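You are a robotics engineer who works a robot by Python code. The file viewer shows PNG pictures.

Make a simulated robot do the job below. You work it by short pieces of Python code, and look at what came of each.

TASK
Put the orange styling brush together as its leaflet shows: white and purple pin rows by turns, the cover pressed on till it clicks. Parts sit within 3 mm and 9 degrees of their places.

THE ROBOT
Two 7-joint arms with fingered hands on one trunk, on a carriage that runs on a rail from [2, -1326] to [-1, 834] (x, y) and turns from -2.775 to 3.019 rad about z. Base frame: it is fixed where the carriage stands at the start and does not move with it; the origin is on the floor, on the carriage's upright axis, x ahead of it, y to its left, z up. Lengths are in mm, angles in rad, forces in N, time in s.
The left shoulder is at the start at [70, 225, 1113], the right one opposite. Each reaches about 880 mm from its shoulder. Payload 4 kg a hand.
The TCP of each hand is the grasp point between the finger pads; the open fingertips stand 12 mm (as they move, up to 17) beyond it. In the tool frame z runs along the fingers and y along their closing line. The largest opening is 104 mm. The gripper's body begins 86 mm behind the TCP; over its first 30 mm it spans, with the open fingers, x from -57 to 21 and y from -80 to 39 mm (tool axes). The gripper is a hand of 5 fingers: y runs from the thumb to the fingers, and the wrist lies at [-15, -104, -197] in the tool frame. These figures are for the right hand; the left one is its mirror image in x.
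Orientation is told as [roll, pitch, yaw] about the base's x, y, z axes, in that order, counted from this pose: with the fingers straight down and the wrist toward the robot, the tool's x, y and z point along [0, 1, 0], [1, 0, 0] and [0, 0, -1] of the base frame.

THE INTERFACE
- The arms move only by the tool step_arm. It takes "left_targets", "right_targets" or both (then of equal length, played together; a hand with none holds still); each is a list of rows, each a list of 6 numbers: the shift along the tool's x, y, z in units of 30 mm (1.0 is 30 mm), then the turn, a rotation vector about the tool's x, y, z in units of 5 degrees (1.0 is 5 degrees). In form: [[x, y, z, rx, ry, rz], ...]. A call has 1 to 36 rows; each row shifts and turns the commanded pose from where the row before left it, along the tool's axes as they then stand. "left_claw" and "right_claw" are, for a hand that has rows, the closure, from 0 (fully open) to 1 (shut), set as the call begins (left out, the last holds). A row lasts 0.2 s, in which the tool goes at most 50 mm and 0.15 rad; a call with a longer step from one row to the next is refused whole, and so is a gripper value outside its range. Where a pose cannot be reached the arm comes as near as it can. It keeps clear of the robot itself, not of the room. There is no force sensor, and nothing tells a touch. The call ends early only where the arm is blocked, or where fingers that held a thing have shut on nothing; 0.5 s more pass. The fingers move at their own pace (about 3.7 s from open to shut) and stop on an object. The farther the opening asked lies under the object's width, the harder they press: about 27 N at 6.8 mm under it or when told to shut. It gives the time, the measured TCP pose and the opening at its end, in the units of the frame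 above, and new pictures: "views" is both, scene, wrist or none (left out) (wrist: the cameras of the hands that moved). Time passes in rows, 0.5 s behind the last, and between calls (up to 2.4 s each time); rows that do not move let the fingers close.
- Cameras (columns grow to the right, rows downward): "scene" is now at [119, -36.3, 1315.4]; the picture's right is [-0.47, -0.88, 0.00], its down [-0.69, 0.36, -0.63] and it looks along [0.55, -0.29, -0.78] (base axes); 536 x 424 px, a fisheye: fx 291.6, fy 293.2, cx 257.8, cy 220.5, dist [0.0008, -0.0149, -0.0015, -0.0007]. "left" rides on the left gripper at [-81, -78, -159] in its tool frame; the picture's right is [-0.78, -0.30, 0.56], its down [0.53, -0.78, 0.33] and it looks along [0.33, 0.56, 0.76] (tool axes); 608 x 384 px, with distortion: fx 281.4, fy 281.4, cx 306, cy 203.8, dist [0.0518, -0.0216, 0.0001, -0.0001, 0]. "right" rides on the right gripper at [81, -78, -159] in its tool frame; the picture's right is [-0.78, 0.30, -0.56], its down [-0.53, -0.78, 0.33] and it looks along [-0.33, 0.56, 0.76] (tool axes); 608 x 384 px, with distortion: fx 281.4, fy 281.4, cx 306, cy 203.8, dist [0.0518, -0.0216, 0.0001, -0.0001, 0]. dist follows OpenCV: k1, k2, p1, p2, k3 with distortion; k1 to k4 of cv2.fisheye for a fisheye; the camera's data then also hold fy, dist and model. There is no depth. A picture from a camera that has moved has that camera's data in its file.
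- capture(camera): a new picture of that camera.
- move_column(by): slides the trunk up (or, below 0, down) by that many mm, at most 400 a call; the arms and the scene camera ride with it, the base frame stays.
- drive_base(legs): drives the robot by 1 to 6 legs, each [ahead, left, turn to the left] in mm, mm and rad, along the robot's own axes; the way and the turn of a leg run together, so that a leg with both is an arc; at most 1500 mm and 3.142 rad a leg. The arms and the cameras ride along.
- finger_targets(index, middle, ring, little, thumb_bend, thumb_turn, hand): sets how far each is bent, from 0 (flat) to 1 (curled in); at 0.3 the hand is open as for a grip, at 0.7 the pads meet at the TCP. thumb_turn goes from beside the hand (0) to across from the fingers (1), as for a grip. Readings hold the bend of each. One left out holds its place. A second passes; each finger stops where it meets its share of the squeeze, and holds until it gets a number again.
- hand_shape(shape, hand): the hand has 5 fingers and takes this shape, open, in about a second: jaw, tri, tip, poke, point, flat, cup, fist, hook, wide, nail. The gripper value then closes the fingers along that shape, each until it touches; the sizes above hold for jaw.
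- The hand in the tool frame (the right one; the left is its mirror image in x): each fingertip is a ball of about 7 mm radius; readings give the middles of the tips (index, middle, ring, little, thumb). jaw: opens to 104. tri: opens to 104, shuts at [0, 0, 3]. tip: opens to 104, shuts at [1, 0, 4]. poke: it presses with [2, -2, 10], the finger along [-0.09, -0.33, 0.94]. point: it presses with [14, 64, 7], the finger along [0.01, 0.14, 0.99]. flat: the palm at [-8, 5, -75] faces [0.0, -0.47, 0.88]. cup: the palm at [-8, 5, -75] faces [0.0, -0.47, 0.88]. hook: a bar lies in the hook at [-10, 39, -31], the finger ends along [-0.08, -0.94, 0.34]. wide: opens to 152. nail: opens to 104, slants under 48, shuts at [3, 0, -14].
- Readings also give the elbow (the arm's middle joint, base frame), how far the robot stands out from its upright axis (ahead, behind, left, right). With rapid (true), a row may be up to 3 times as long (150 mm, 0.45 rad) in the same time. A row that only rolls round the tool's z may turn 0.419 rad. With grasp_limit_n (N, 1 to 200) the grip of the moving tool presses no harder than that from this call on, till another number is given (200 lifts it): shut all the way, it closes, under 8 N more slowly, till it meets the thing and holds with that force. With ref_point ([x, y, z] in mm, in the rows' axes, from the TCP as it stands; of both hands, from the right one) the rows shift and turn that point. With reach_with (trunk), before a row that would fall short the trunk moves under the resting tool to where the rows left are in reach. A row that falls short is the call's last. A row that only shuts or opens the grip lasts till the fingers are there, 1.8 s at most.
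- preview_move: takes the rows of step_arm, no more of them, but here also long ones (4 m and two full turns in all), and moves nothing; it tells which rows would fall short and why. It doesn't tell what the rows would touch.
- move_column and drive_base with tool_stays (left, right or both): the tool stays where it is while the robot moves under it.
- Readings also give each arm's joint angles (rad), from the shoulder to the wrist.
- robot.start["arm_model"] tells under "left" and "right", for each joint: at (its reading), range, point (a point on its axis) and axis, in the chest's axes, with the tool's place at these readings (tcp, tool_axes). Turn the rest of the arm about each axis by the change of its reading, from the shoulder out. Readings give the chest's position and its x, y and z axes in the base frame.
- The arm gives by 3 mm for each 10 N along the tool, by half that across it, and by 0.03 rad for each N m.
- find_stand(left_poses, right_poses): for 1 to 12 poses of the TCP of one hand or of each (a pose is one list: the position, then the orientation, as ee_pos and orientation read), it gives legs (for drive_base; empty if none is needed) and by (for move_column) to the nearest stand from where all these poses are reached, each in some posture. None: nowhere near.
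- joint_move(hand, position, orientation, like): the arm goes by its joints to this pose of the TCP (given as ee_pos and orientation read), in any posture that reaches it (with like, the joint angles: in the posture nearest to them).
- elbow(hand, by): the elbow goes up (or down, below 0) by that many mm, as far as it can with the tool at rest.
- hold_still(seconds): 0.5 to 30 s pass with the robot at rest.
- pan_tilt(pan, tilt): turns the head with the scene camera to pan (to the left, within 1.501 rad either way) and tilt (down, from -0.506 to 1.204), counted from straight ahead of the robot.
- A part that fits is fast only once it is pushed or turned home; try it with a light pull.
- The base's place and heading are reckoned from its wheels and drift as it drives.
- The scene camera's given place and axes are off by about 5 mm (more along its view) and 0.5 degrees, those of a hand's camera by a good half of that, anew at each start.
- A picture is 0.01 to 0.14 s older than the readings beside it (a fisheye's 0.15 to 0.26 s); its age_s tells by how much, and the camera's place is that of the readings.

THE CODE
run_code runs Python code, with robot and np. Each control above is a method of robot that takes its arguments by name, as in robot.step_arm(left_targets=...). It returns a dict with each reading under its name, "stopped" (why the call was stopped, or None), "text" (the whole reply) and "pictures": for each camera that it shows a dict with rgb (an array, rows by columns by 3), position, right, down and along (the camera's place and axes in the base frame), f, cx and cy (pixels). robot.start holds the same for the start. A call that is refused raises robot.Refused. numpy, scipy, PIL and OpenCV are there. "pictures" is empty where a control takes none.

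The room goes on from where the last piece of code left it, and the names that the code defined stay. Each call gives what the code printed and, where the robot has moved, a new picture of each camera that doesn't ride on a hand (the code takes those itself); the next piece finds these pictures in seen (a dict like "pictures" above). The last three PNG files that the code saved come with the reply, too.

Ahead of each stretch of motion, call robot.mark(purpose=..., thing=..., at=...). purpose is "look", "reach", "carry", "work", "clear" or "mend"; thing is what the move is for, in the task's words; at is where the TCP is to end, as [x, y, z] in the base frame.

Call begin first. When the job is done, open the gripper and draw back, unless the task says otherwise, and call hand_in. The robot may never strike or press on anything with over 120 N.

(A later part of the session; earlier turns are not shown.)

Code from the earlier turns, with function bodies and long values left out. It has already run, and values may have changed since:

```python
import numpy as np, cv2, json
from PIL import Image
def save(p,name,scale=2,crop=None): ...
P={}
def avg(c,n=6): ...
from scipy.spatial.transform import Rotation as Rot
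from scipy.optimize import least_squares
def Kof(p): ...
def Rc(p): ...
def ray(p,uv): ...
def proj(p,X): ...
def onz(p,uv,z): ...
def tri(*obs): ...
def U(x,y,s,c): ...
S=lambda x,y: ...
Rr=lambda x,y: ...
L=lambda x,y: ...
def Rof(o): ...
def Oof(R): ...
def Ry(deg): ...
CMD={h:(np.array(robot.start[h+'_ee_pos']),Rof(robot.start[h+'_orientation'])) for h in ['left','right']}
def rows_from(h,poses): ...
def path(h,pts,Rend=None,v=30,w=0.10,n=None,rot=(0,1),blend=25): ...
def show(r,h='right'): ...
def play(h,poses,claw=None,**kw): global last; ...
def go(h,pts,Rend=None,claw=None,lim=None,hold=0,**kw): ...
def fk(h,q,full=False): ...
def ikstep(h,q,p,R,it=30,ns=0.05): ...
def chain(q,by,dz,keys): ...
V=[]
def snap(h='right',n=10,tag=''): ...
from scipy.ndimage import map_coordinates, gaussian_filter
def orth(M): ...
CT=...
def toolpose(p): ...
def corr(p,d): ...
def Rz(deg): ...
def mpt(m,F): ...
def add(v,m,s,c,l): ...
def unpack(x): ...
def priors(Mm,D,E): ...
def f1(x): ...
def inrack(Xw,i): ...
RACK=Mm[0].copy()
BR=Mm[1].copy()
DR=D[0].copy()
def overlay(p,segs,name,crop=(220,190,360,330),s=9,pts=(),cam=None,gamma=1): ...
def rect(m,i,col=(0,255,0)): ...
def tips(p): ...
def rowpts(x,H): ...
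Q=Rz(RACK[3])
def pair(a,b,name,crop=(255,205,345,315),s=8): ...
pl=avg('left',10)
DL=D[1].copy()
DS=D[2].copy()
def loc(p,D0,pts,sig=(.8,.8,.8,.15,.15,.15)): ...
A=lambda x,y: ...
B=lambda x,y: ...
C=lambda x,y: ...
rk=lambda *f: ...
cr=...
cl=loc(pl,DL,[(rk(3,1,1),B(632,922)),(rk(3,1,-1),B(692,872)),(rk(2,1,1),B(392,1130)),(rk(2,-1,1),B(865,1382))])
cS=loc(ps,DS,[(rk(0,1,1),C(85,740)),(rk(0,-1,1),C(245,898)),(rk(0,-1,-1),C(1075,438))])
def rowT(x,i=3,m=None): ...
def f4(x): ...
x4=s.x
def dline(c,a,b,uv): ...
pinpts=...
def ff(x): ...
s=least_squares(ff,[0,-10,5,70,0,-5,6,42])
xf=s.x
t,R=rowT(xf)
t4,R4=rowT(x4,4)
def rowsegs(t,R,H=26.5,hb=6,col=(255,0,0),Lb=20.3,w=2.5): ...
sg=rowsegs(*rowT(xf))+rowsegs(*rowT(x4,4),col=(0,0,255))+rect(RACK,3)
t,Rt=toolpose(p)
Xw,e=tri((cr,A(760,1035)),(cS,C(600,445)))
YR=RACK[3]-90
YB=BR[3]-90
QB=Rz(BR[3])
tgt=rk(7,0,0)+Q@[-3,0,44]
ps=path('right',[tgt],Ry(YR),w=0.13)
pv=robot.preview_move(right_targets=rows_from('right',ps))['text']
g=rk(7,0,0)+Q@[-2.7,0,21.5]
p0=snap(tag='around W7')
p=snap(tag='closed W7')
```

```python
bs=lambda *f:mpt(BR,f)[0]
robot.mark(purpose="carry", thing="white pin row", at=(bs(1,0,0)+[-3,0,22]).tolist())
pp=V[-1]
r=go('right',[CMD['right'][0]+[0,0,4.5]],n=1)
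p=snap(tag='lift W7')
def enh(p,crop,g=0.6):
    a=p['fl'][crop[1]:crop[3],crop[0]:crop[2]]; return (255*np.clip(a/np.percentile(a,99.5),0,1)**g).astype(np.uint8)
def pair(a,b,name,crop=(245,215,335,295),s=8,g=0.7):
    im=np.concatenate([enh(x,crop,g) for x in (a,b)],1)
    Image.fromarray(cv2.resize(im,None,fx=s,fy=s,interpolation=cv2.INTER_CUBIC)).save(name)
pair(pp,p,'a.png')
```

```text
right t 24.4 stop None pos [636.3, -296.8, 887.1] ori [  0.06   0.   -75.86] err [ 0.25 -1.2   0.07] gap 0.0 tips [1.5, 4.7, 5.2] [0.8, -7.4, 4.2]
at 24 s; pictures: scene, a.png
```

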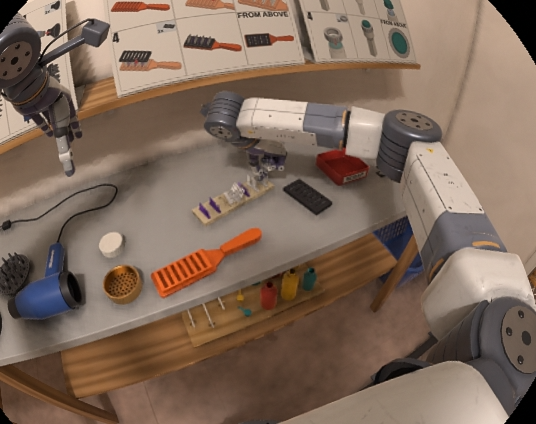

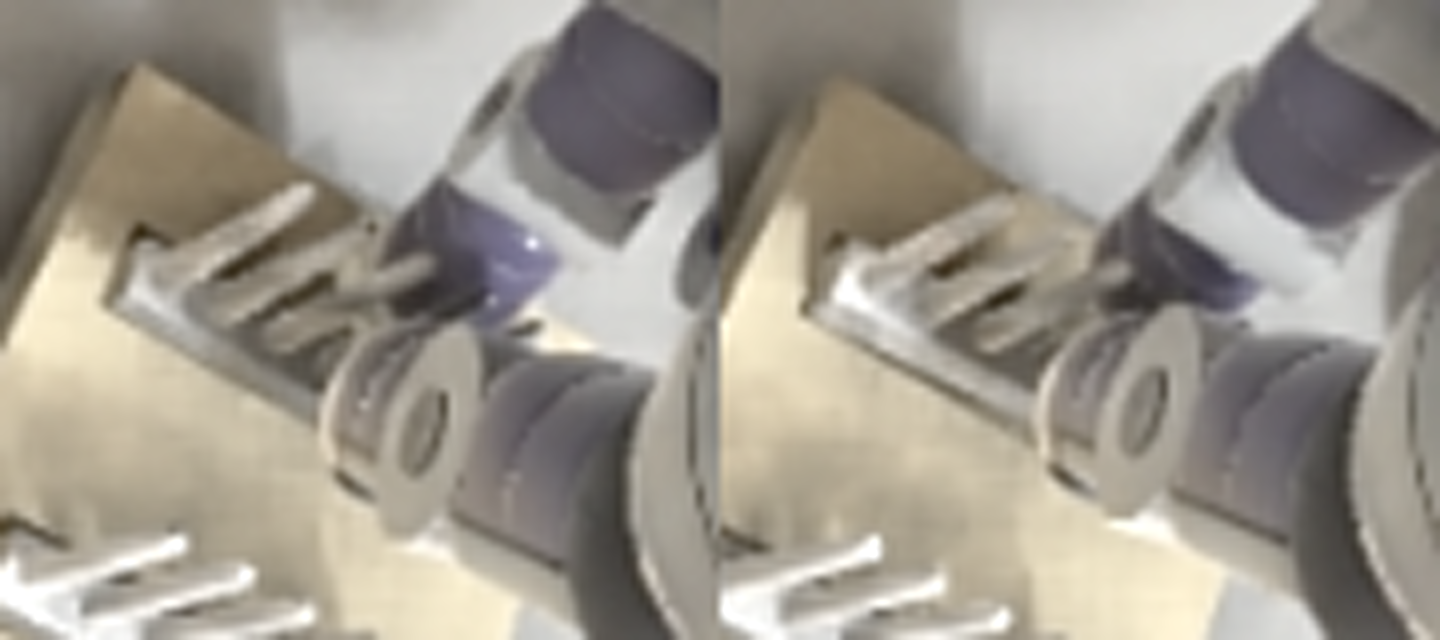

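```python
def play2(pr,pl_,**kw):
    global last
    r=robot.step_arm(right_targets=rows_from('right',pr),left_targets=rows_from('left',pl_),**kw)
    CMD['right']=pr[-1]; CMD['left']=pl_[-1]; last=r; show(r,'right'); show(r,'left')
    if r['stopped']: print(r['text'])
    return r
b=CMD['right'][0]; tgt=bs(1,0,0)+QB@[-2,0,36]
pr=path('right',[b+[0,0,18],b+Q@[-55,0,28],tgt+QB@[10,-30,8],tgt],Ry(YB),v=32,rot=(0.1,0.9),blend=10)
nl=int(len(pr)*0.6); pl_=path('left',[[540,200,1190]],n=nl); pl_+=[pl_[-1]]*(len(pr)-nl)
pv=robot.preview_move(right_targets=rows_from('right',pr),left_targets=rows_from('left',pl_))['text']; print(len(pr),pv,[x[0]-b for x in pr[:3]])
if 'short' not in pv:
    pp=V[-1]; r=play2(pr,pl_)
    p=snap(tag='W7 over slot1'); print(r['right_joint angles'],r['chest position'])
    pair(pp,p,'a.png')
    overlay(p,sum([rect(BR,i) for i in range(8)],[]),'b.png',crop=(220,130,380,310),pts=[(x,7) for x in tips(p)],s=7,gamma=.7)
```

```text
17 every row is in reach
left fingertips at the last pose, as now bent (base frame): [[598.0, 194.0, 1188.0], [599.0, 211.0, 1187.0], [600.0, 228.0, 1191.0], [597.0, 243.0, 1210.0], [481.0, 200.0, 1189.0]]
right fingertips at the last pose, as now bent (base frame): [[463.0, -6.0, 896.0], [452.0, 0.0, 955.0], [435.0, 2.0, 962.0], [423.0, 0.0, 968.0], [459.0, 5.0, 897.0]] [array([-0.22, -0.06, 10.75]), array([-11.65,  -2.99,  19.75]), array([-30.26,  -7.76,  23.68])]
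right t 28.1 stop None pos [460.1, -1.3, 901.1] ori [  0.    -0.23 -81.19] err [0.19 0.31 0.82] gap 0.0 tips [2.5, 3.2, 3.4] [-0.2, -9.0, 2.4]
left t 28.1 stop None pos [540.0, 200.5, 1191.2] ori [ 0.   -0.06  0.11] err [0.  0.5 1.2] gap 103.7 tips [-6.1, 58.5, 3.0] [0.5, -58.9, 2.2]
[1.894, -0.028, -1.957, 1.616, -1.37, 1.819, -0.199] [-0.0, -0.4, 1112.6]
at 28 s; pictures: scene, a.png, b.png
```

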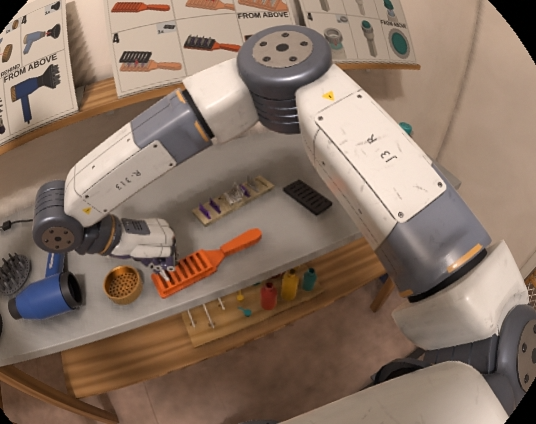

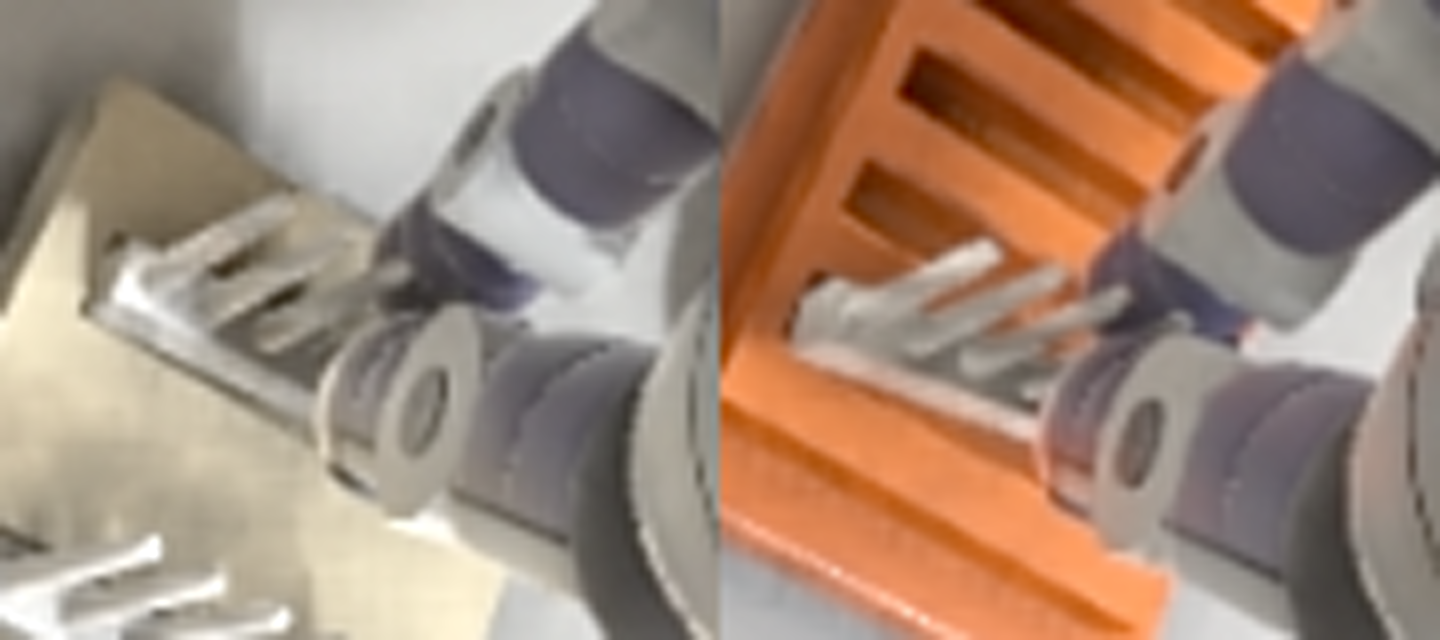

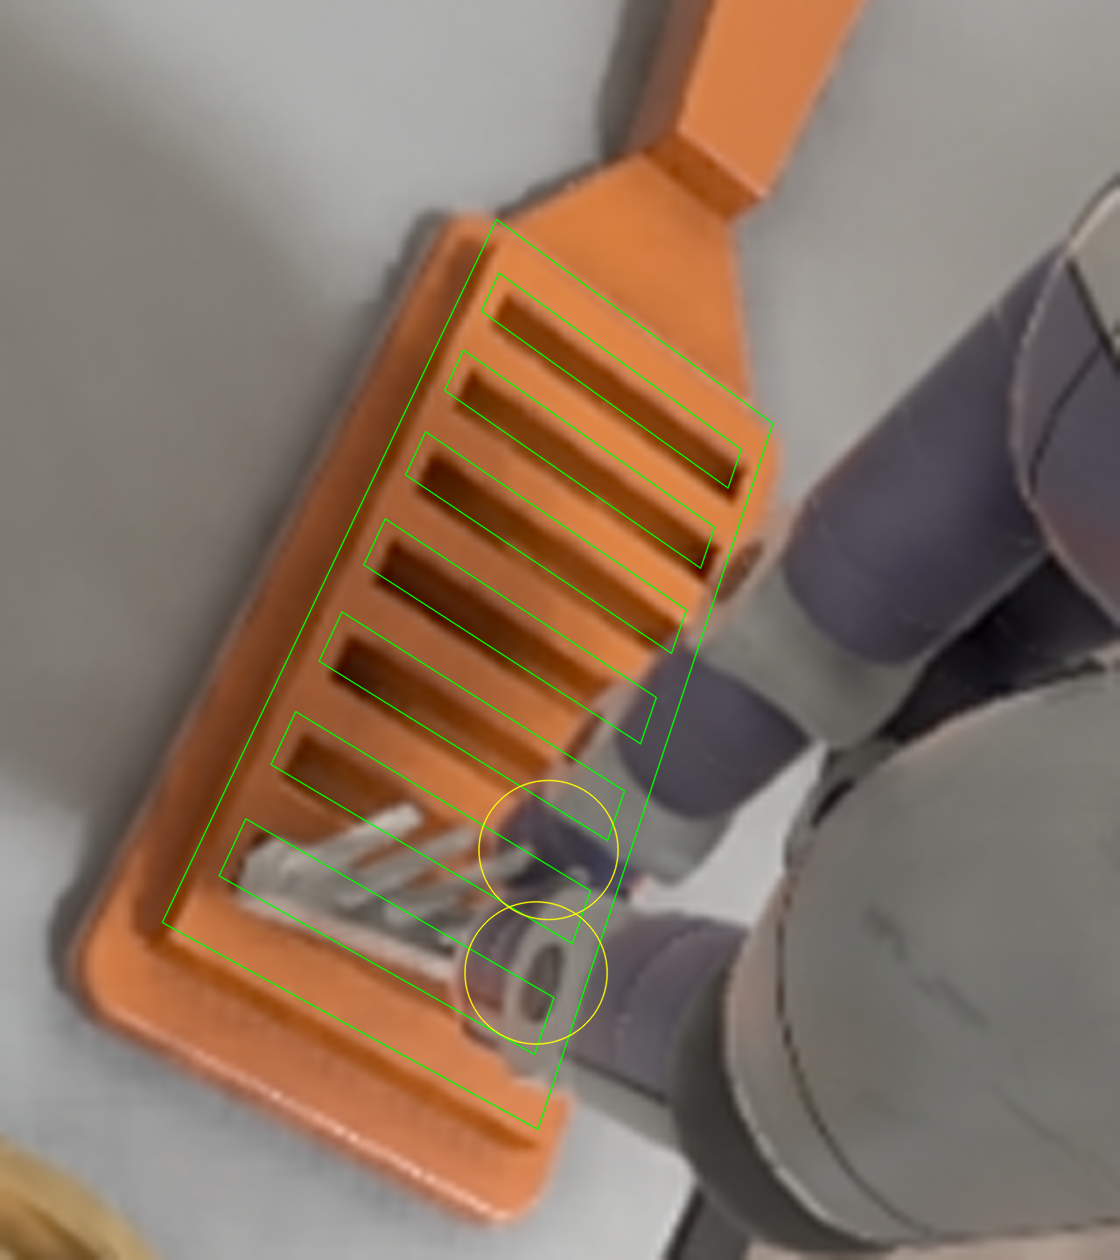

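```python
ps=avg('scene',8); save(ps,'a.png',16,crop=(135,245,205,305))
def big(p,name,crop,s,g=0.8):
    Image.fromarray(cv2.resize(enh(p,crop,g),None,fx=s,fy=s,interpolation=cv2.INTER_CUBIC)).save(name)
big(p,'b.png',(245,230,325,285),16)
pl=avg('left',4); save(pl,'c.png',1.5)
print(last['right_elbow'])
```

```text
[394.3, -197.0, 1208.5]
at 28 s; pictures: a.png, b.png, c.png
```

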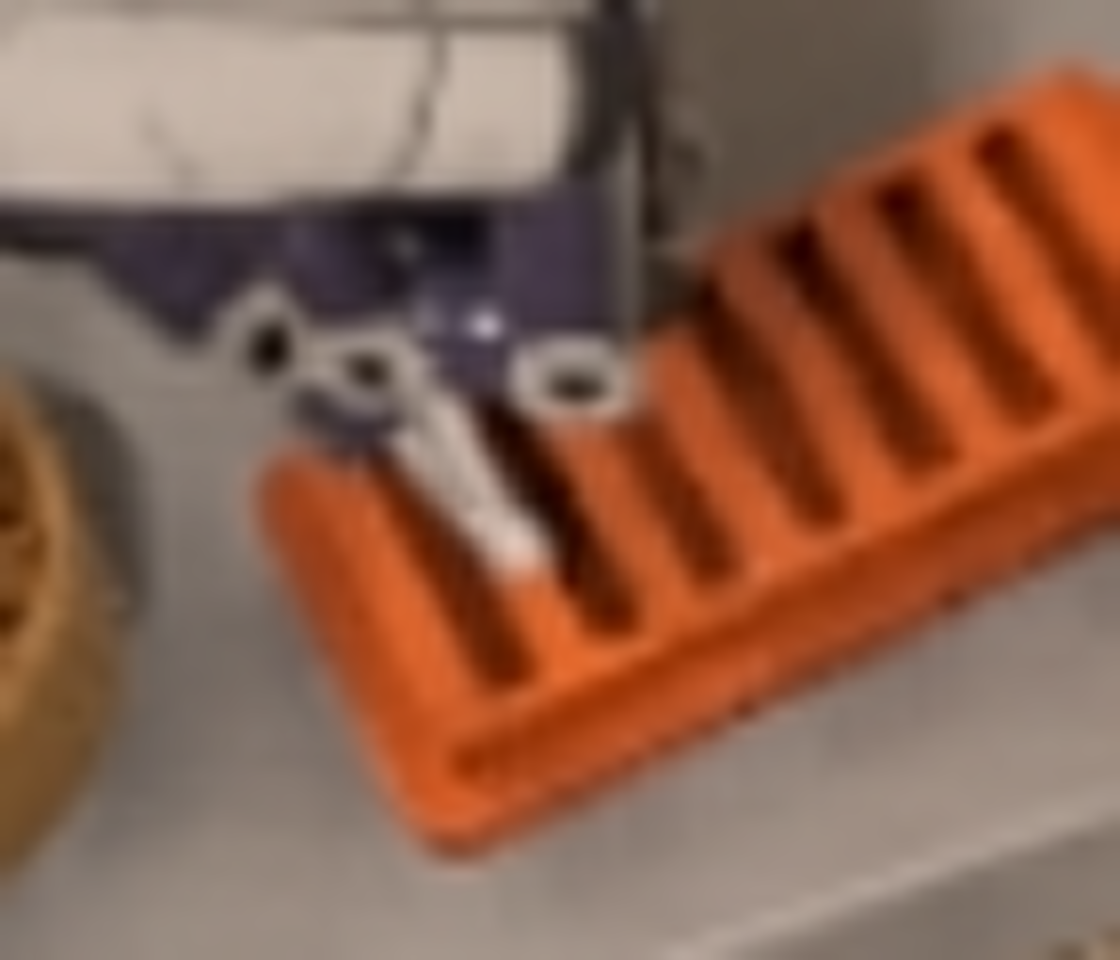

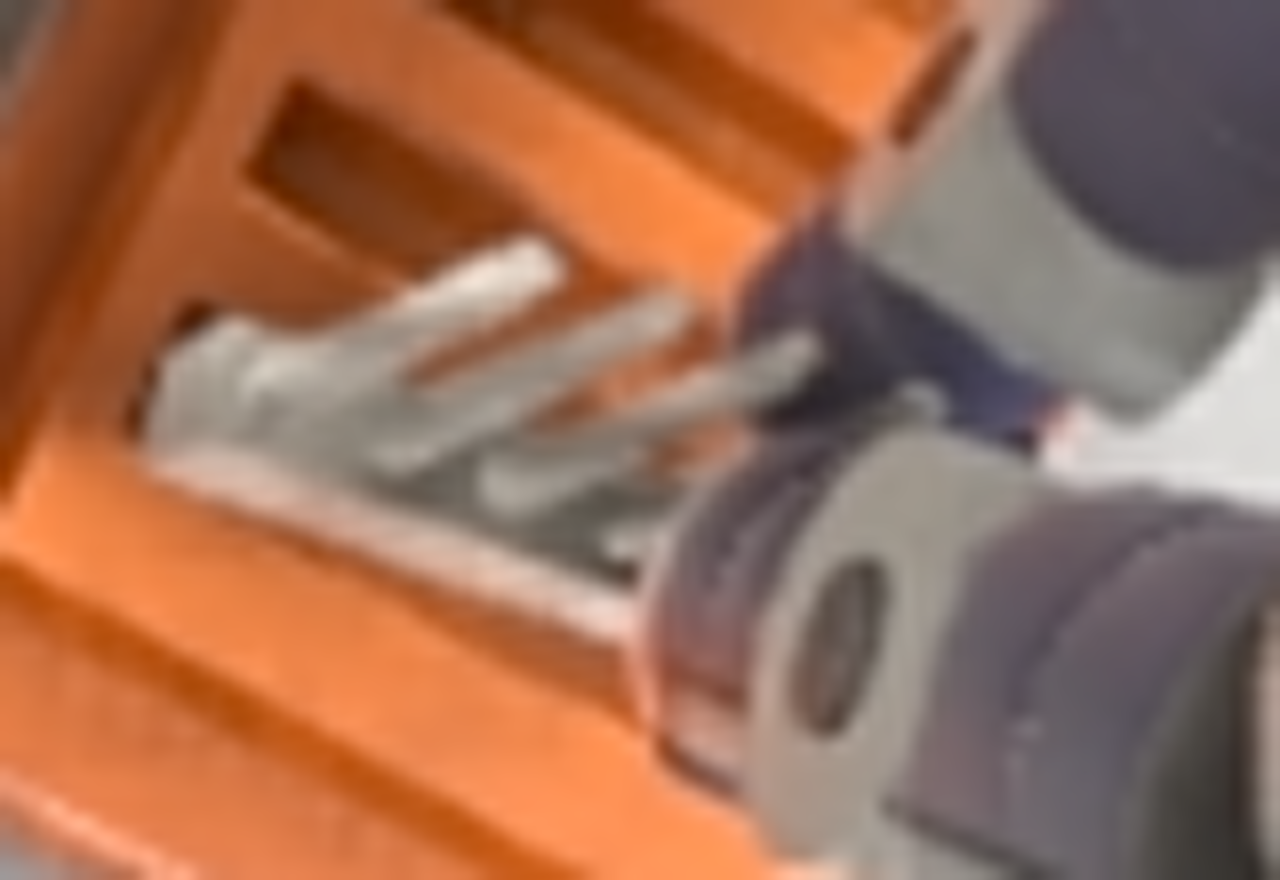

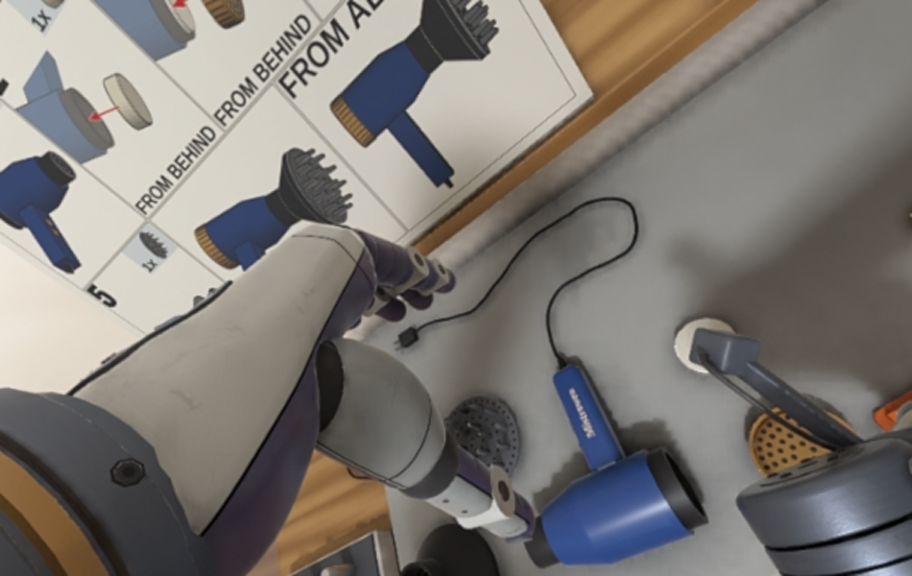

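```python
def fl(p): return p['fl'] if 'fl' in p else p['rgb'].astype(np.float32)
def samp(im,uv,order=1): return map_coordinates(im,[uv[...,1],uv[...,0]],order=order,mode='nearest')
def slotfeat(slots):
    F=[];G=[]
    for i in slots:
        for b in(-1,1):
            for a in np.linspace(-.88,.88,12): F.append((i,a,b)); G.append((i,a+.01,b))
        for a in(-1,1):
            for b in np.linspace(-.45,.45,5): F.append((i,a,b)); G.append((i,a,b+.01))
    F=np.array(F,float); Cn=F*[1,0,0]; return F,np.array(G),Cn
def edges(p,cam,m,slots,rng_,kind):
    F,G,Cn=slotfeat(slots); a=proj(cam,mpt(m,F)); d=proj(cam,mpt(m,G))-a; n=np.c_[-d[:,1],d[:,0]]; n/=np.linalg.norm(n,axis=1,keepdims=True)
    n*=np.sign(((a-proj(cam,mpt(m,Cn)))*n).sum(1))[:,None]
    im=fl(p); Y=im@np.array([.299,.587,.114]); ts=np.arange(-rng_-.5,rng_+.51,.1)
    pr=samp(Y,a[:,None]+ts[None,:,None]*n[:,None],3); g=pr[:,10:]-pr[:,:-10]; k=g.argmax(1); e=a+ts[5:-5][k][:,None]*n
    col=lambda uv:np.stack([samp(im[...,c],uv) for c in range(3)],-1)+1
    co,ci=col(e+1.6*n),col(e-1.3*n)
    if kind=='brush': ok=(co[:,2]<.48*co[:,0])&(ci[:,2]<.5*ci[:,0])&(co[:,1]<.68*co[:,0])
    else: ok=(co[:,2]<.84*co[:,0])&(co[:,1]>.8*co[:,0])&(co[:,0]>70)
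    ok&=(g.max(1)>7)&(k>0)&(k<g.shape[1]-1)&(e[:,0]>2)&(e[:,1]>2)&(e[:,0]<im.shape[1]-3)&(e[:,1]<im.shape[0]-3)
    return F[ok],e[ok],n[ok]
def locate(p,D0,m,slots=range(1,8),kind='brush',sig=(1.5,1.5,1.5,.25,.25,.25),rs=(4.5,3,2,1.2,1.0),verbose=True):
    x=np.zeros(6)
    for rr in rs:
        F,e,n=edges(p,corr(p,D0+x),m,slots,rr,kind); Xw=mpt(m,F)
        s=least_squares(lambda x:np.r_[((proj(corr(p,D0+x),Xw)-e)*n).sum(1)/.4,x/sig],x,loss='soft_l1',f_scale=.7); x=s.x
    if verbose: print('locate n',len(F),'med px',np.round(np.median(np.abs(s.fun[:-6]))*.4,2),x)
    c=corr(p,D0+x); c['edges']=(F,e,n); c['dx']=x; return c
cams=[locate(V[0],DR,BR),locate(p,DR,BR),locate(P['left'],DL,BR,rs=(1.5,1)),locate(P['s2'],DS,BR,rs=(1.5,1))]
def fb(x):
    m=BR.copy(); m[4]=14; m[5:7]=x[:2]
    return np.concatenate([((proj(corr(c,x[2+6*k:8+6*k]),mpt(m,c['edges'][0]))-c['edges'][1])*c['edges'][2]).sum(1)/.3 for k,c in enumerate(cams[:2])]+[x[2:]/np.tile([2,2,2,.3,.3,.3],2)])
s=least_squares(fb,np.r_[BR[5:7],np.zeros(12)],loss='soft_l1'); print(s.x); BR[4]=14; BR[5:7]=s.x[:2]
cr=locate(p,DR,BR); cS=locate(ps,DS,BR,rs=(2,1.2,1))
def tool_of(c):
    dR=cv2.Rodrigues(np.radians(DR[3:]))[0]; Rn=Rc(c)@dR.T; pos=c['position']-Rn@DR[:3]
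    Rt=Rn@CT['right'][1].T; return pos-Rt@CT['right'][0],Rt
def inm(Xw,i,m): return (np.array(Xw)-mpt(m,(i,0,0))[0])@Rz(m[3])
def fitrow(i,m,pts,lines,x0,prior=None):
    def f(x):
        t,R=rowT(x,i,m); W=lambda a:t+R@np.array(a,float)
        res=[(proj(c,W(a))-uv)/sg for c,a,uv,sg in pts]+[[dline(c,W(a),W(b),uv)/sg for c,a,b,uv,sg in lines]]
        if prior: res.append(prior(x,t,R))
        return np.concatenate(res)
    s=least_squares(f,x0,loss='soft_l1'); sd=np.sqrt(np.diag(np.linalg.pinv(s.jac.T@s.jac)))
    t,R=rowT(s.x,i,m); print('row',s.x,'sd',sd,'\n res',s.fun,'\n bottom ends',inm(t+R@[20.5,0,-6],i,m),inm(t+R@[-20.5,0,-6],i,m)); return s.x
A=lambda x,y:U(x,y,16,(245,230)); C=lambda x,y:U(x,y,16,(135,245))
pts=[(cr,(18-6*k,0,26.5),A(*xy),.3) for k,xy in enumerate([(541,262),(672,308),(800,353),(922,400)])]
pts+=[(cr,(20.5,2.5,-6),A(140,470),.5),(cr,(20.5,-2.5,0),A(232,310),.6),(cS,(-20.5,0,-6),C(527,573),.35)]
lines=[(cr,(20,2.5,-6),(-20,2.5,-6),A(*xy),.3) for xy in [(300,529),(600,637)]]
lines+=[(cr,(18,0,0),(18,0,26),A(370,345),.3),(cr,(12,0,0),(12,0,26),A(480,400),.3),(cr,(6,0,0),(6,0,26),A(630,425),.4)]
lines+=[(cS,(20,2.5,-6),(-20,2.5,-6),C(445,505),.35),(cS,(-18,0,0),(-18,0,26),C(452,420),.35)]
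xr=fitrow(1,BR,pts,lines,[0,0,14,0,0,8])
t,Rt=tool_of(cr); print('tips',inm(np.array(last['right_fingertips'])[[0,4]]@Rt.T+t,1,BR),'tool-cmd',t-CMD['right'][0])
sg=rowsegs(*rowT(xr,1,BR),col=(0,0,255),Lb=20.5)+sum([rect(BR,i) for i in range(4)],[])
overlay(p,sg,'a.png',crop=(240,225,325,295),cam=cr,s=11); overlay(ps,sg,'b.png',crop=(145,260,190,302),cam=cS,s=16)
```

```text
locate n 234 med px 0.1 [ 1.51 -0.89  0.44 -0.1  -0.25 -0.11]
locate n 162 med px 0.11 [-1.31 -0.83 -0.79  0.36  0.12 -0.2 ]
locate n 219 med px 0.1 [-0.4  -0.66 -1.24 -0.07 -0.02 -0.06]
locate n 208 med px 0.11 [ 0.6   0.36 -0.04  0.02  0.09 -0.1 ]
[42.76  6.91  0.24 -0.96  0.17 -0.16 -0.06 -0.1  -1.22 -0.25  0.36 -0.05  0.27 -0.13]
locate n 163 med px 0.1 [-1.4  -1.41 -0.81  0.24  0.13 -0.27]
locate n 183 med px 0.2 [ 0.7   1.6   1.5  -0.08  0.06 -0.22]
row [ 1.94 -0.17 11.59  1.54  0.08 10.92] sd [0.56 0.49 1.47 0.58 0.85 0.91] 
 res [ 1.78 -0.12  0.48 -0.03 -0.92  0.02 -1.76 -0.59  0.08  0.24 -0.94  2.87 -0.83  9.6   0.78  2.34 -1.25  0.23 -0.05 -7.28  3.13] 
 bottom ends [22.03  3.87  5.57] [-18.22  -3.9    5.62]
tips [[ 3.72 -3.6  34.04]
 [ 0.95  8.58 34.97]] tool-cmd [3.23 0.06 1.43]
at 28 s; pictures: a.png, b.png
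```

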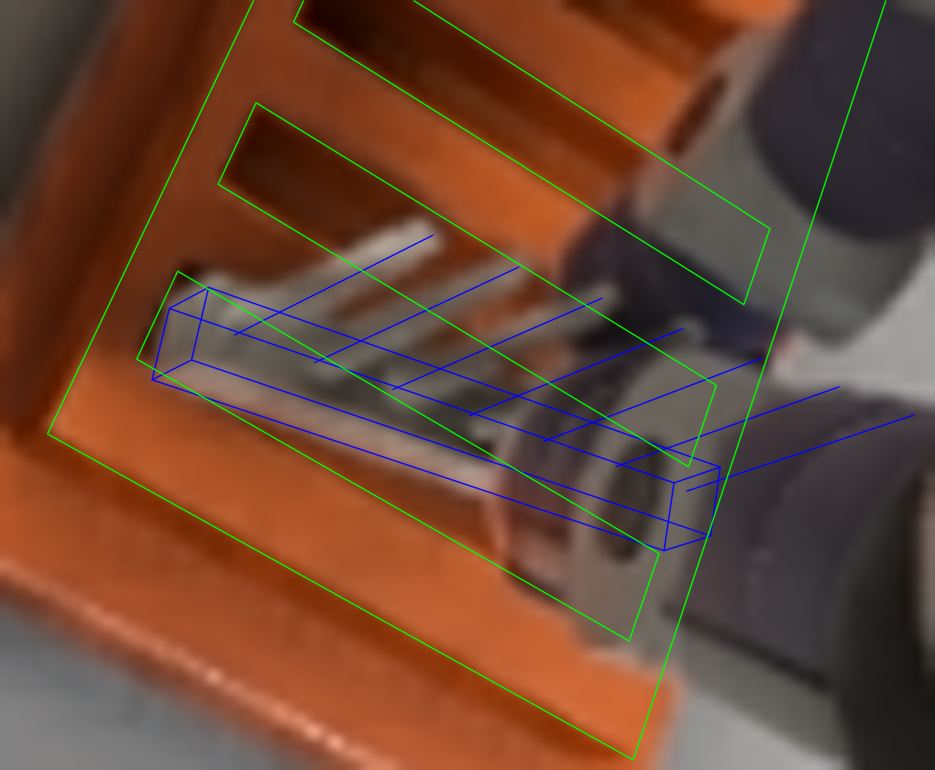

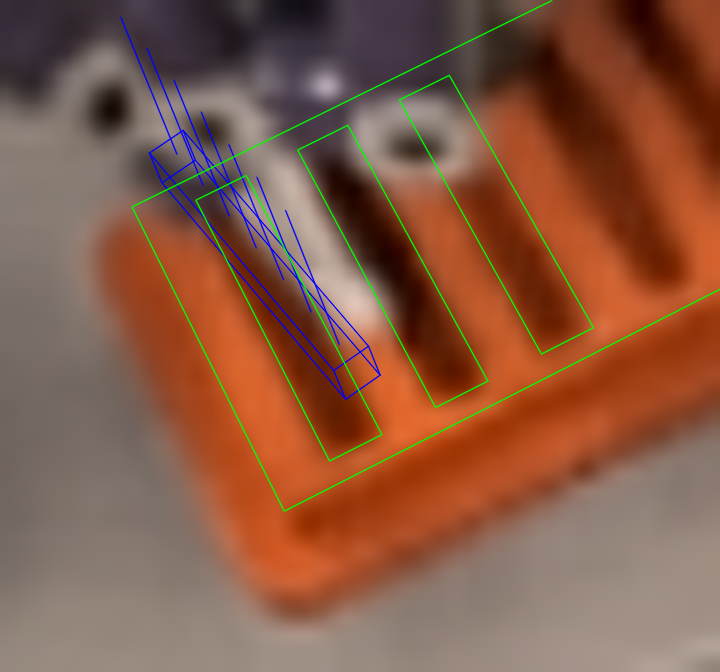

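```python
pp=p; ps0=ps
last=robot.hold_still(seconds=0.5); show(last)
p=snap(tag='W7 over slot1 b'); ps=avg('scene',8)
pair(pp,p,'a.png')
im=np.concatenate([x['rgb'][255:302,140:190] for x in (ps0,ps)],1); Image.fromarray(cv2.resize(im,None,fx=14,fy=14,interpolation=cv2.INTER_CUBIC)).save('b.png')
print(pp['position'],p['position'],p['age_s'],ps['age_s'])
```

```text
right t 28.6 stop None pos [460.5, -2.7, 901.7] ori [  0.    -0.23 -81.19] err [ 0.59 -1.09  1.42] gap 0.0 tips [2.5, 3.2, 3.4] [-0.2, -9.0, 2.4]
[ 528.8   88.6 1060.1] [ 529.3   88.1 1060.9] 0.019 0.259
at 29 s; pictures: scene, a.png, b.png
```

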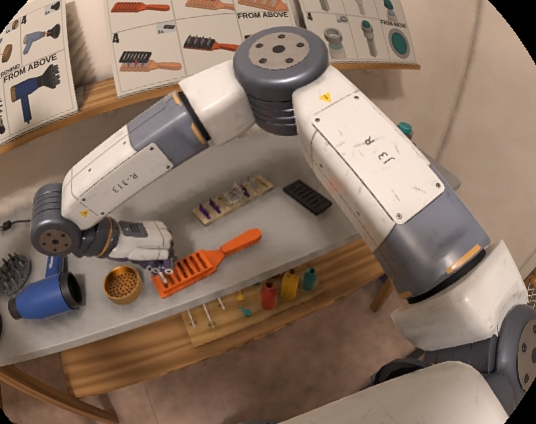

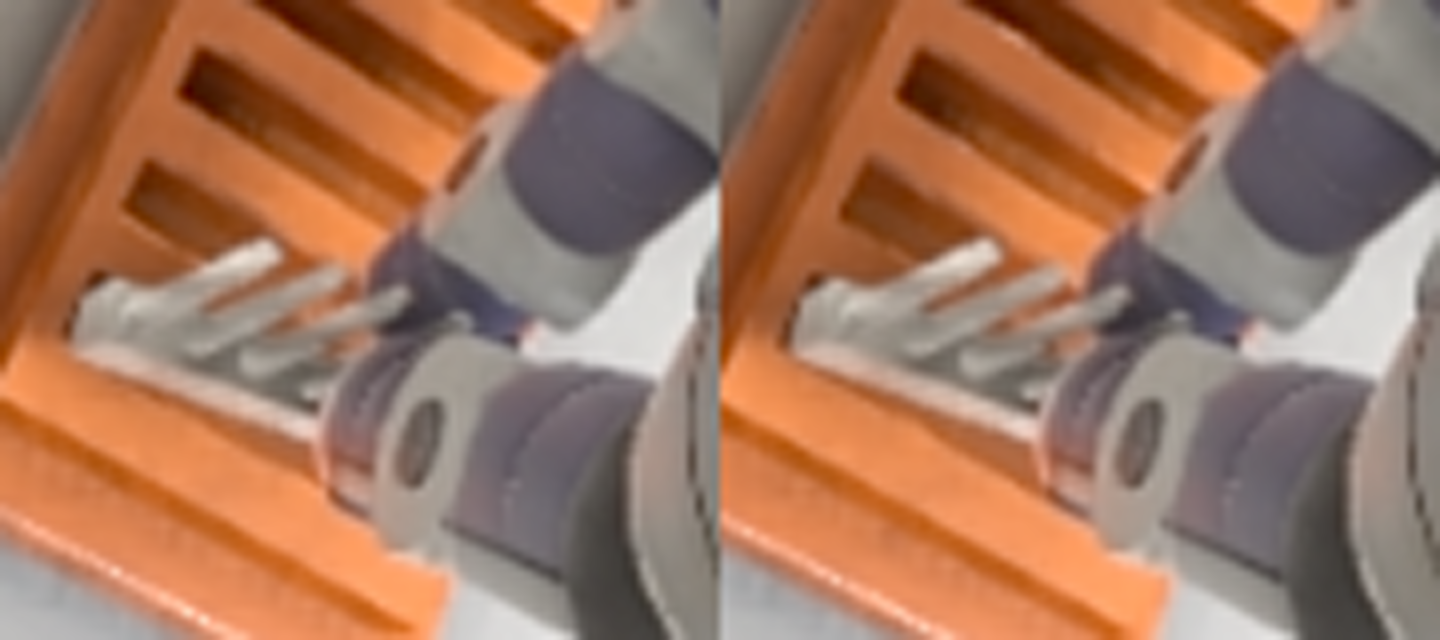

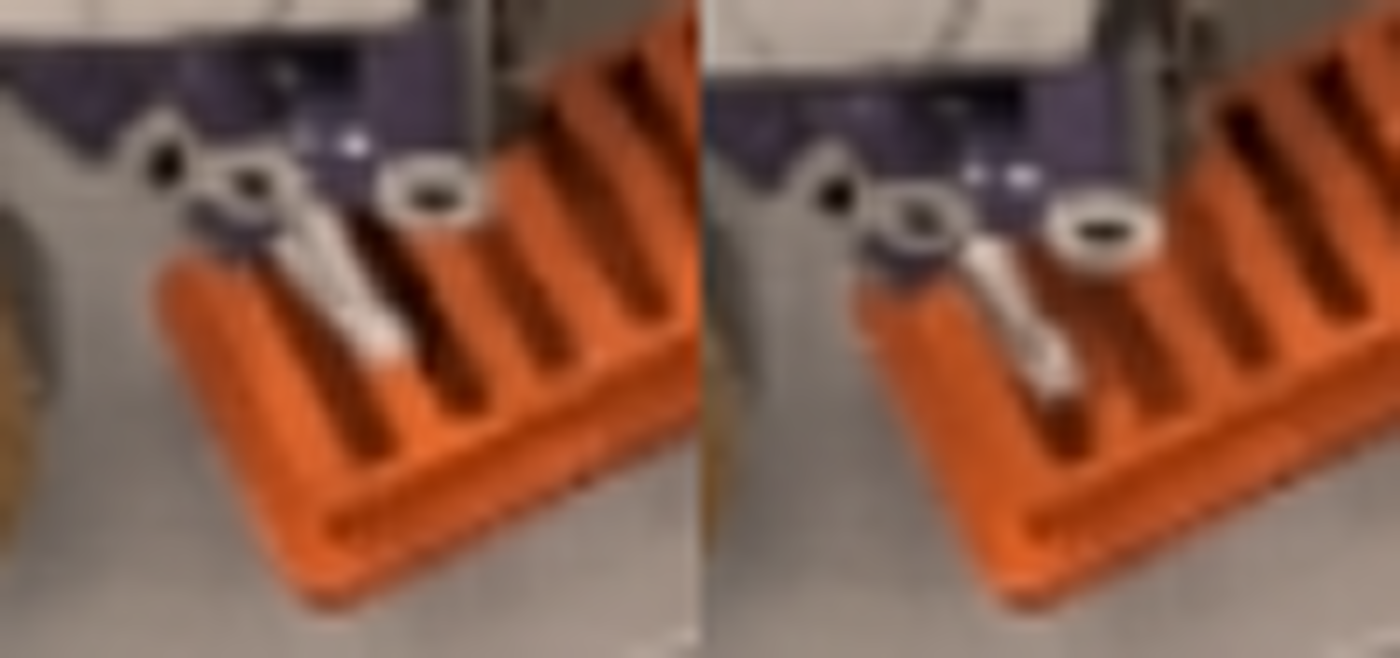

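```python
cr=locate(p,DR,BR); cS=locate(ps,DS,BR,rs=(2,1.2,1))
C=lambda x,y:U(x-700,y,14,(140,255))
pts=[(cr,(18-6*k,0,26.5),A(*xy),.3) for k,xy in enumerate([(541,262),(672,308),(800,353),(922,400)])]
pts+=[(cr,(20.5,2.5,-6),A(140,470),.5),(cr,(20.5,-2.5,0),A(232,310),.6),(cS,(-20.5,0,-6),C(1060,400),.35)]
lines=[(cr,(20,2.5,-6),(-20,2.5,-6),A(*xy),.3) for xy in [(300,529),(600,637)]]
lines+=[(cr,(18,0,0),(18,0,26),A(370,345),.3),(cr,(12,0,0),(12,0,26),A(480,400),.3),(cr,(6,0,0),(6,0,26),A(630,425),.4)]
lines+=[(cS,(20,2.5,-6),(-20,2.5,-6),C(1003,335),.35),(cS,(-18,0,0),(-18,0,26),C(990,260),.35)]
xr=fitrow(1,BR,pts,lines,[0,0,14,0,0,8])
t,Rt=tool_of(cr); print('tips',inm(np.array(last['right_fingertips'])[[0,4]]@Rt.T+t,1,BR),'tool-cmd',t-CMD['right'][0])
sg=rowsegs(*rowT(xr,1,BR),col=(0,0,255),Lb=20.5)+sum([rect(BR,i) for i in range(4)],[])
overlay(p,sg,'a.png',crop=(240,225,325,295),cam=cr,s=11); overlay(ps,sg,'b.png',crop=(145,260,190,302),cam=cS,s=16)
```

```text
locate n 163 med px 0.11 [-1.3  -1.17  0.13  0.14  0.15 -0.22]
locate n 184 med px 0.2 [ 1.5   0.91 -1.25 -0.07  0.05 -0.3 ]
row [ 3.13  1.33 16.    1.27  1.53  9.23] sd [0.41 0.32 0.87 0.42 0.65 0.78] 
 res [ 0.42 -1.65  0.02 -0.54 -0.47  0.52 -0.38  0.9   0.07 -0.09 -0.73  2.38  0.21 -1.98  0.42  0.35 -0.29 -0.03 -1.   -1.48 -2.12] 
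 bottom ends [23.18  4.72  9.46] [-17.28  -1.85  10.55]
tips [[ 3.66 -4.25 33.93]
 [ 0.86  7.93 34.89]] tool-cmd [ 3.27 -0.6   1.32]
at 29 s; pictures: a.png, b.png
```

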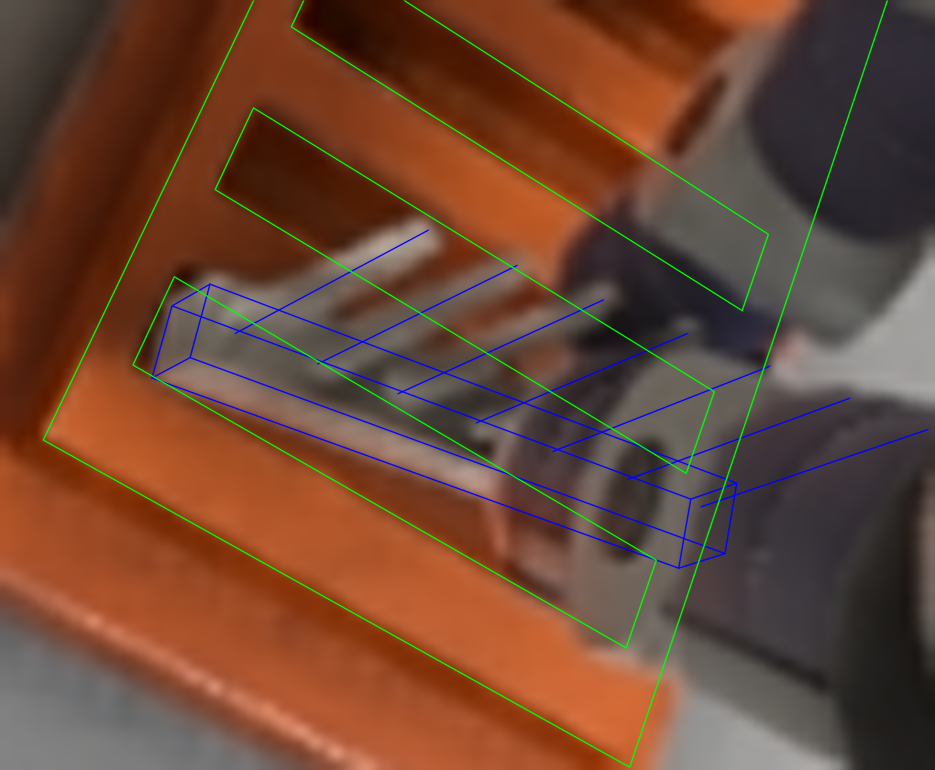

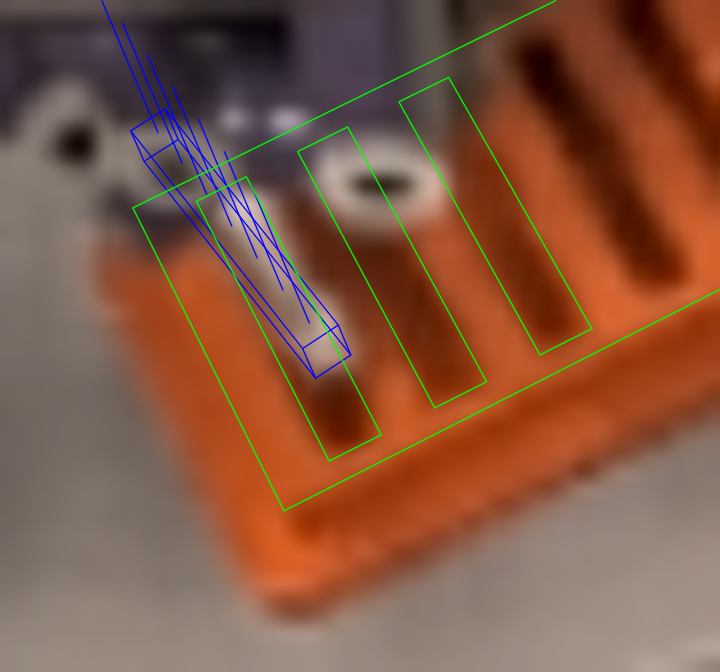

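```python
def moverow(x_now,x_want,i,m,n=3,hold=2,**kw):
    t0,Ra=rowT(np.array(x_now,float),i,m); t1,Rb=rowT(np.array(x_want,float),i,m); dR=Rb@Ra.T
    c,Rk=CMD['right']; tgt=t1+dR@(c-t0)
    return go('right',[tgt],dR@Rk,n=n,hold=hold,**kw)
xr=np.array([3.1,1.3,16,1.3,0.8,9.8])
def rel(c,x,i,m):   # row pose in the camera's frame
    t,R=rowT(x,i,m); return Rc(c).T@(t-c['position']),Rc(c).T@R
def unrel(c,h,i,m):
    t=c['position']+Rc(c)@h[0]; R=Rz(m[3]).T@Rc(c)@h[1]; return np.r_[inm(t,i,m),Rot.from_matrix(R).as_euler('xyz',degrees=True)]
held=rel(cr,xr,1,BR)
r=moverow(xr,[0,0,8,0,0,0],1,BR)
def look(i,H=26.5,crop=(240,215,330,295),s=11):
    global p,ps,cr,cS,xr
    p=snap(); ps=avg('scene',8)
    cr=locate(p,DR,BR); cS=locate(ps,DS,BR,rs=(2,1.2,1))
    xr=unrel(cr,held,i,BR); t,R=rowT(xr,i,BR); print('row if fixed in hand',xr,'bottom ends',inm(t+R@[20.5,0,-6],i,BR),inm(t+R@[-20.5,0,-6],i,BR),'tool-cmd',tool_of(cr)[0]-CMD['right'][0])
    draw(i,xr,H,crop,s)
def draw(i,x,H=26.5,crop=(240,215,330,295),s=11):
    global A,C
    sg=rowsegs(*rowT(x,i,BR),H=H,col=(0,0,255),Lb=20.5)+rect(BR,i)
    c=np.round(proj(cS,bs(i,0,0))).astype(int); cc=(c[0]-17,c[1]-19,c[0]+18,c[1]+21)
    overlay(p,sg,'t1.png',crop=crop,cam=cr,s=s,gamma=.65); overlay(ps,sg,'t2.png',crop=cc,cam=cS,s=s); overlay(ps,[],'t3.png',crop=cc,cam=cS,s=s)
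    a,b,d=[np.array(Image.open(f)) for f in('t1.png','t2.png','t3.png')]
    import os; [os.remove(f) for f in('t1.png','t2.png','t3.png')]
    b=np.concatenate([b,d],0); Hh=max(len(a),len(b)); pad=lambda z:np.pad(z,((0,Hh-len(z)),(0,0),(0,0)))
    Image.fromarray(np.concatenate([pad(a),pad(b)],1)).save('a.png'); w=a.shape[1]; h2=d.shape[0]
    A=lambda x,y:U(x,y,s,crop); C=lambda x,y:U(x-w,y-h2,s,cc)
look(1)
```

```text
right t 29.7 stop None pos [456.5, -1.8, 892.9] ori [  1.26  -1.03 -91.16] err [0.08 0.3  0.69] gap 0.0 tips [2.5, 3.2, 3.4] [-0.2, -9.0, 2.4]
locate n 181 med px 0.14 [-0.58 -0.1  -0.28  0.37  0.02 -0.2 ]
locate n 167 med px 0.2 [ 1.16  0.68 -1.24 -0.16  0.08 -0.14]
row if fixed in hand [ 0.55  0.9   7.84  0.15 -0.3  -0.14] bottom ends [21.08  0.87  1.95] [-19.92   0.97   1.73] tool-cmd [ 3.39 -0.21  1.22]
at 30 s; pictures: scene, a.png
```

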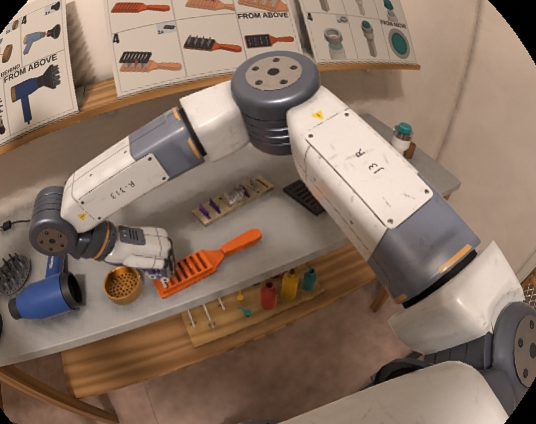

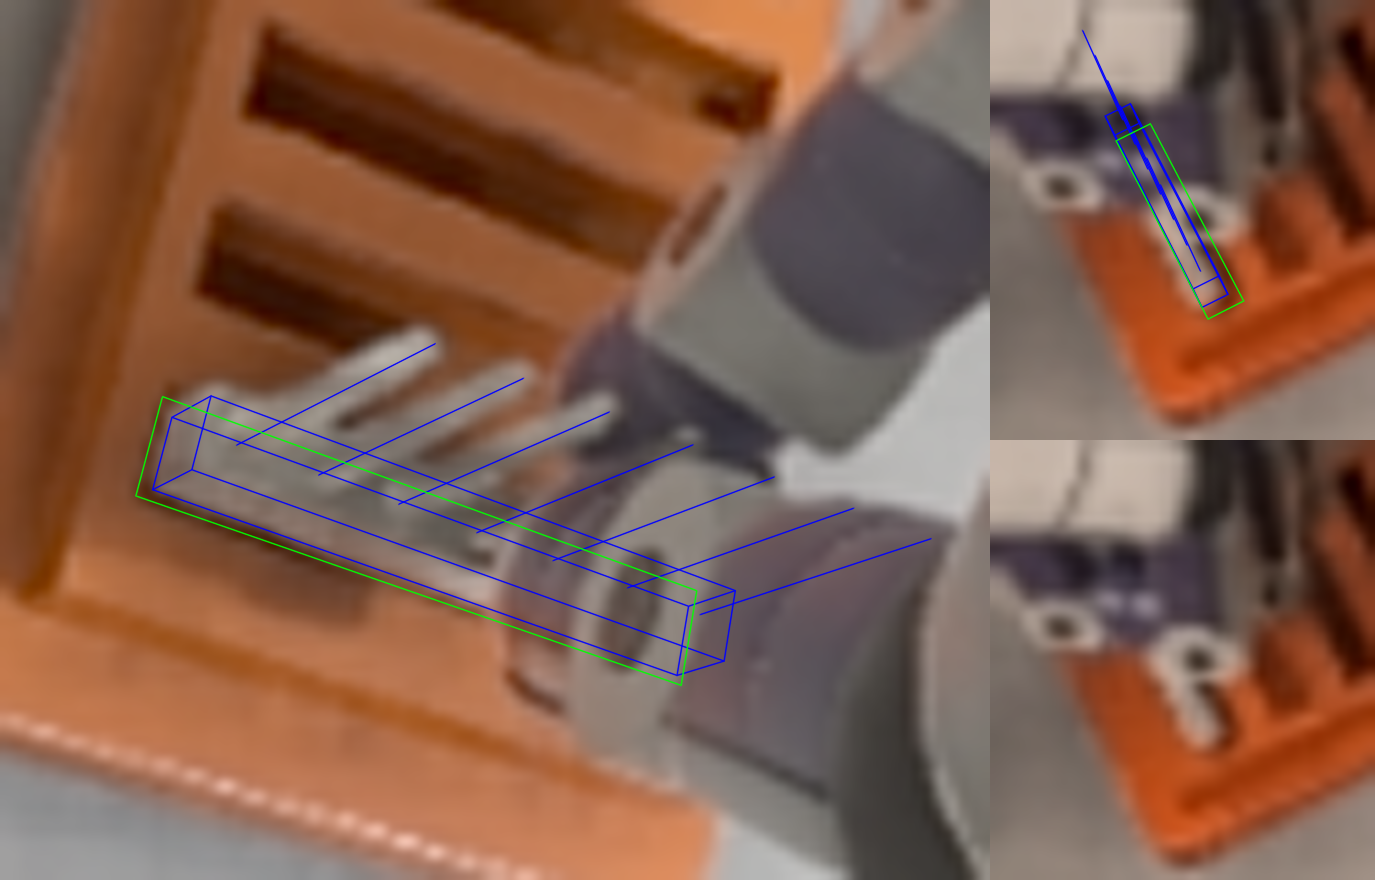

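```python
def nudge(d,n=1,hold=2,Qm=None,**kw): return go('right',[CMD['right'][0]+(QB if Qm is None else Qm)@np.array(d,float)],n=n,hold=hold,**kw)
r=nudge([-0.5,-1.0,-1.2]); look(1)
```

```text
right t 30.4 stop None pos [456.8, -3.4, 892.0] ori [  1.26  -0.86 -90.99] err [ 0.72 -0.24  0.99] gap 0.0 tips [2.5, 3.2, 3.4] [-0.2, -9.0, 2.4]
locate n 182 med px 0.1 [-0.82 -0.94  0.15  0.27 -0.01 -0.13]
locate n 153 med px 0.19 [ 1.07  0.69 -1.01 -0.13  0.09 -0.23]
row if fixed in hand [ 0.18  0.14  6.94  0.21 -0.29 -0.18] bottom ends [20.71  0.1   1.04] [-20.29   0.23   0.84] tool-cmd [3.5  0.03 1.52]
at 30 s; pictures: scene, a.png
```

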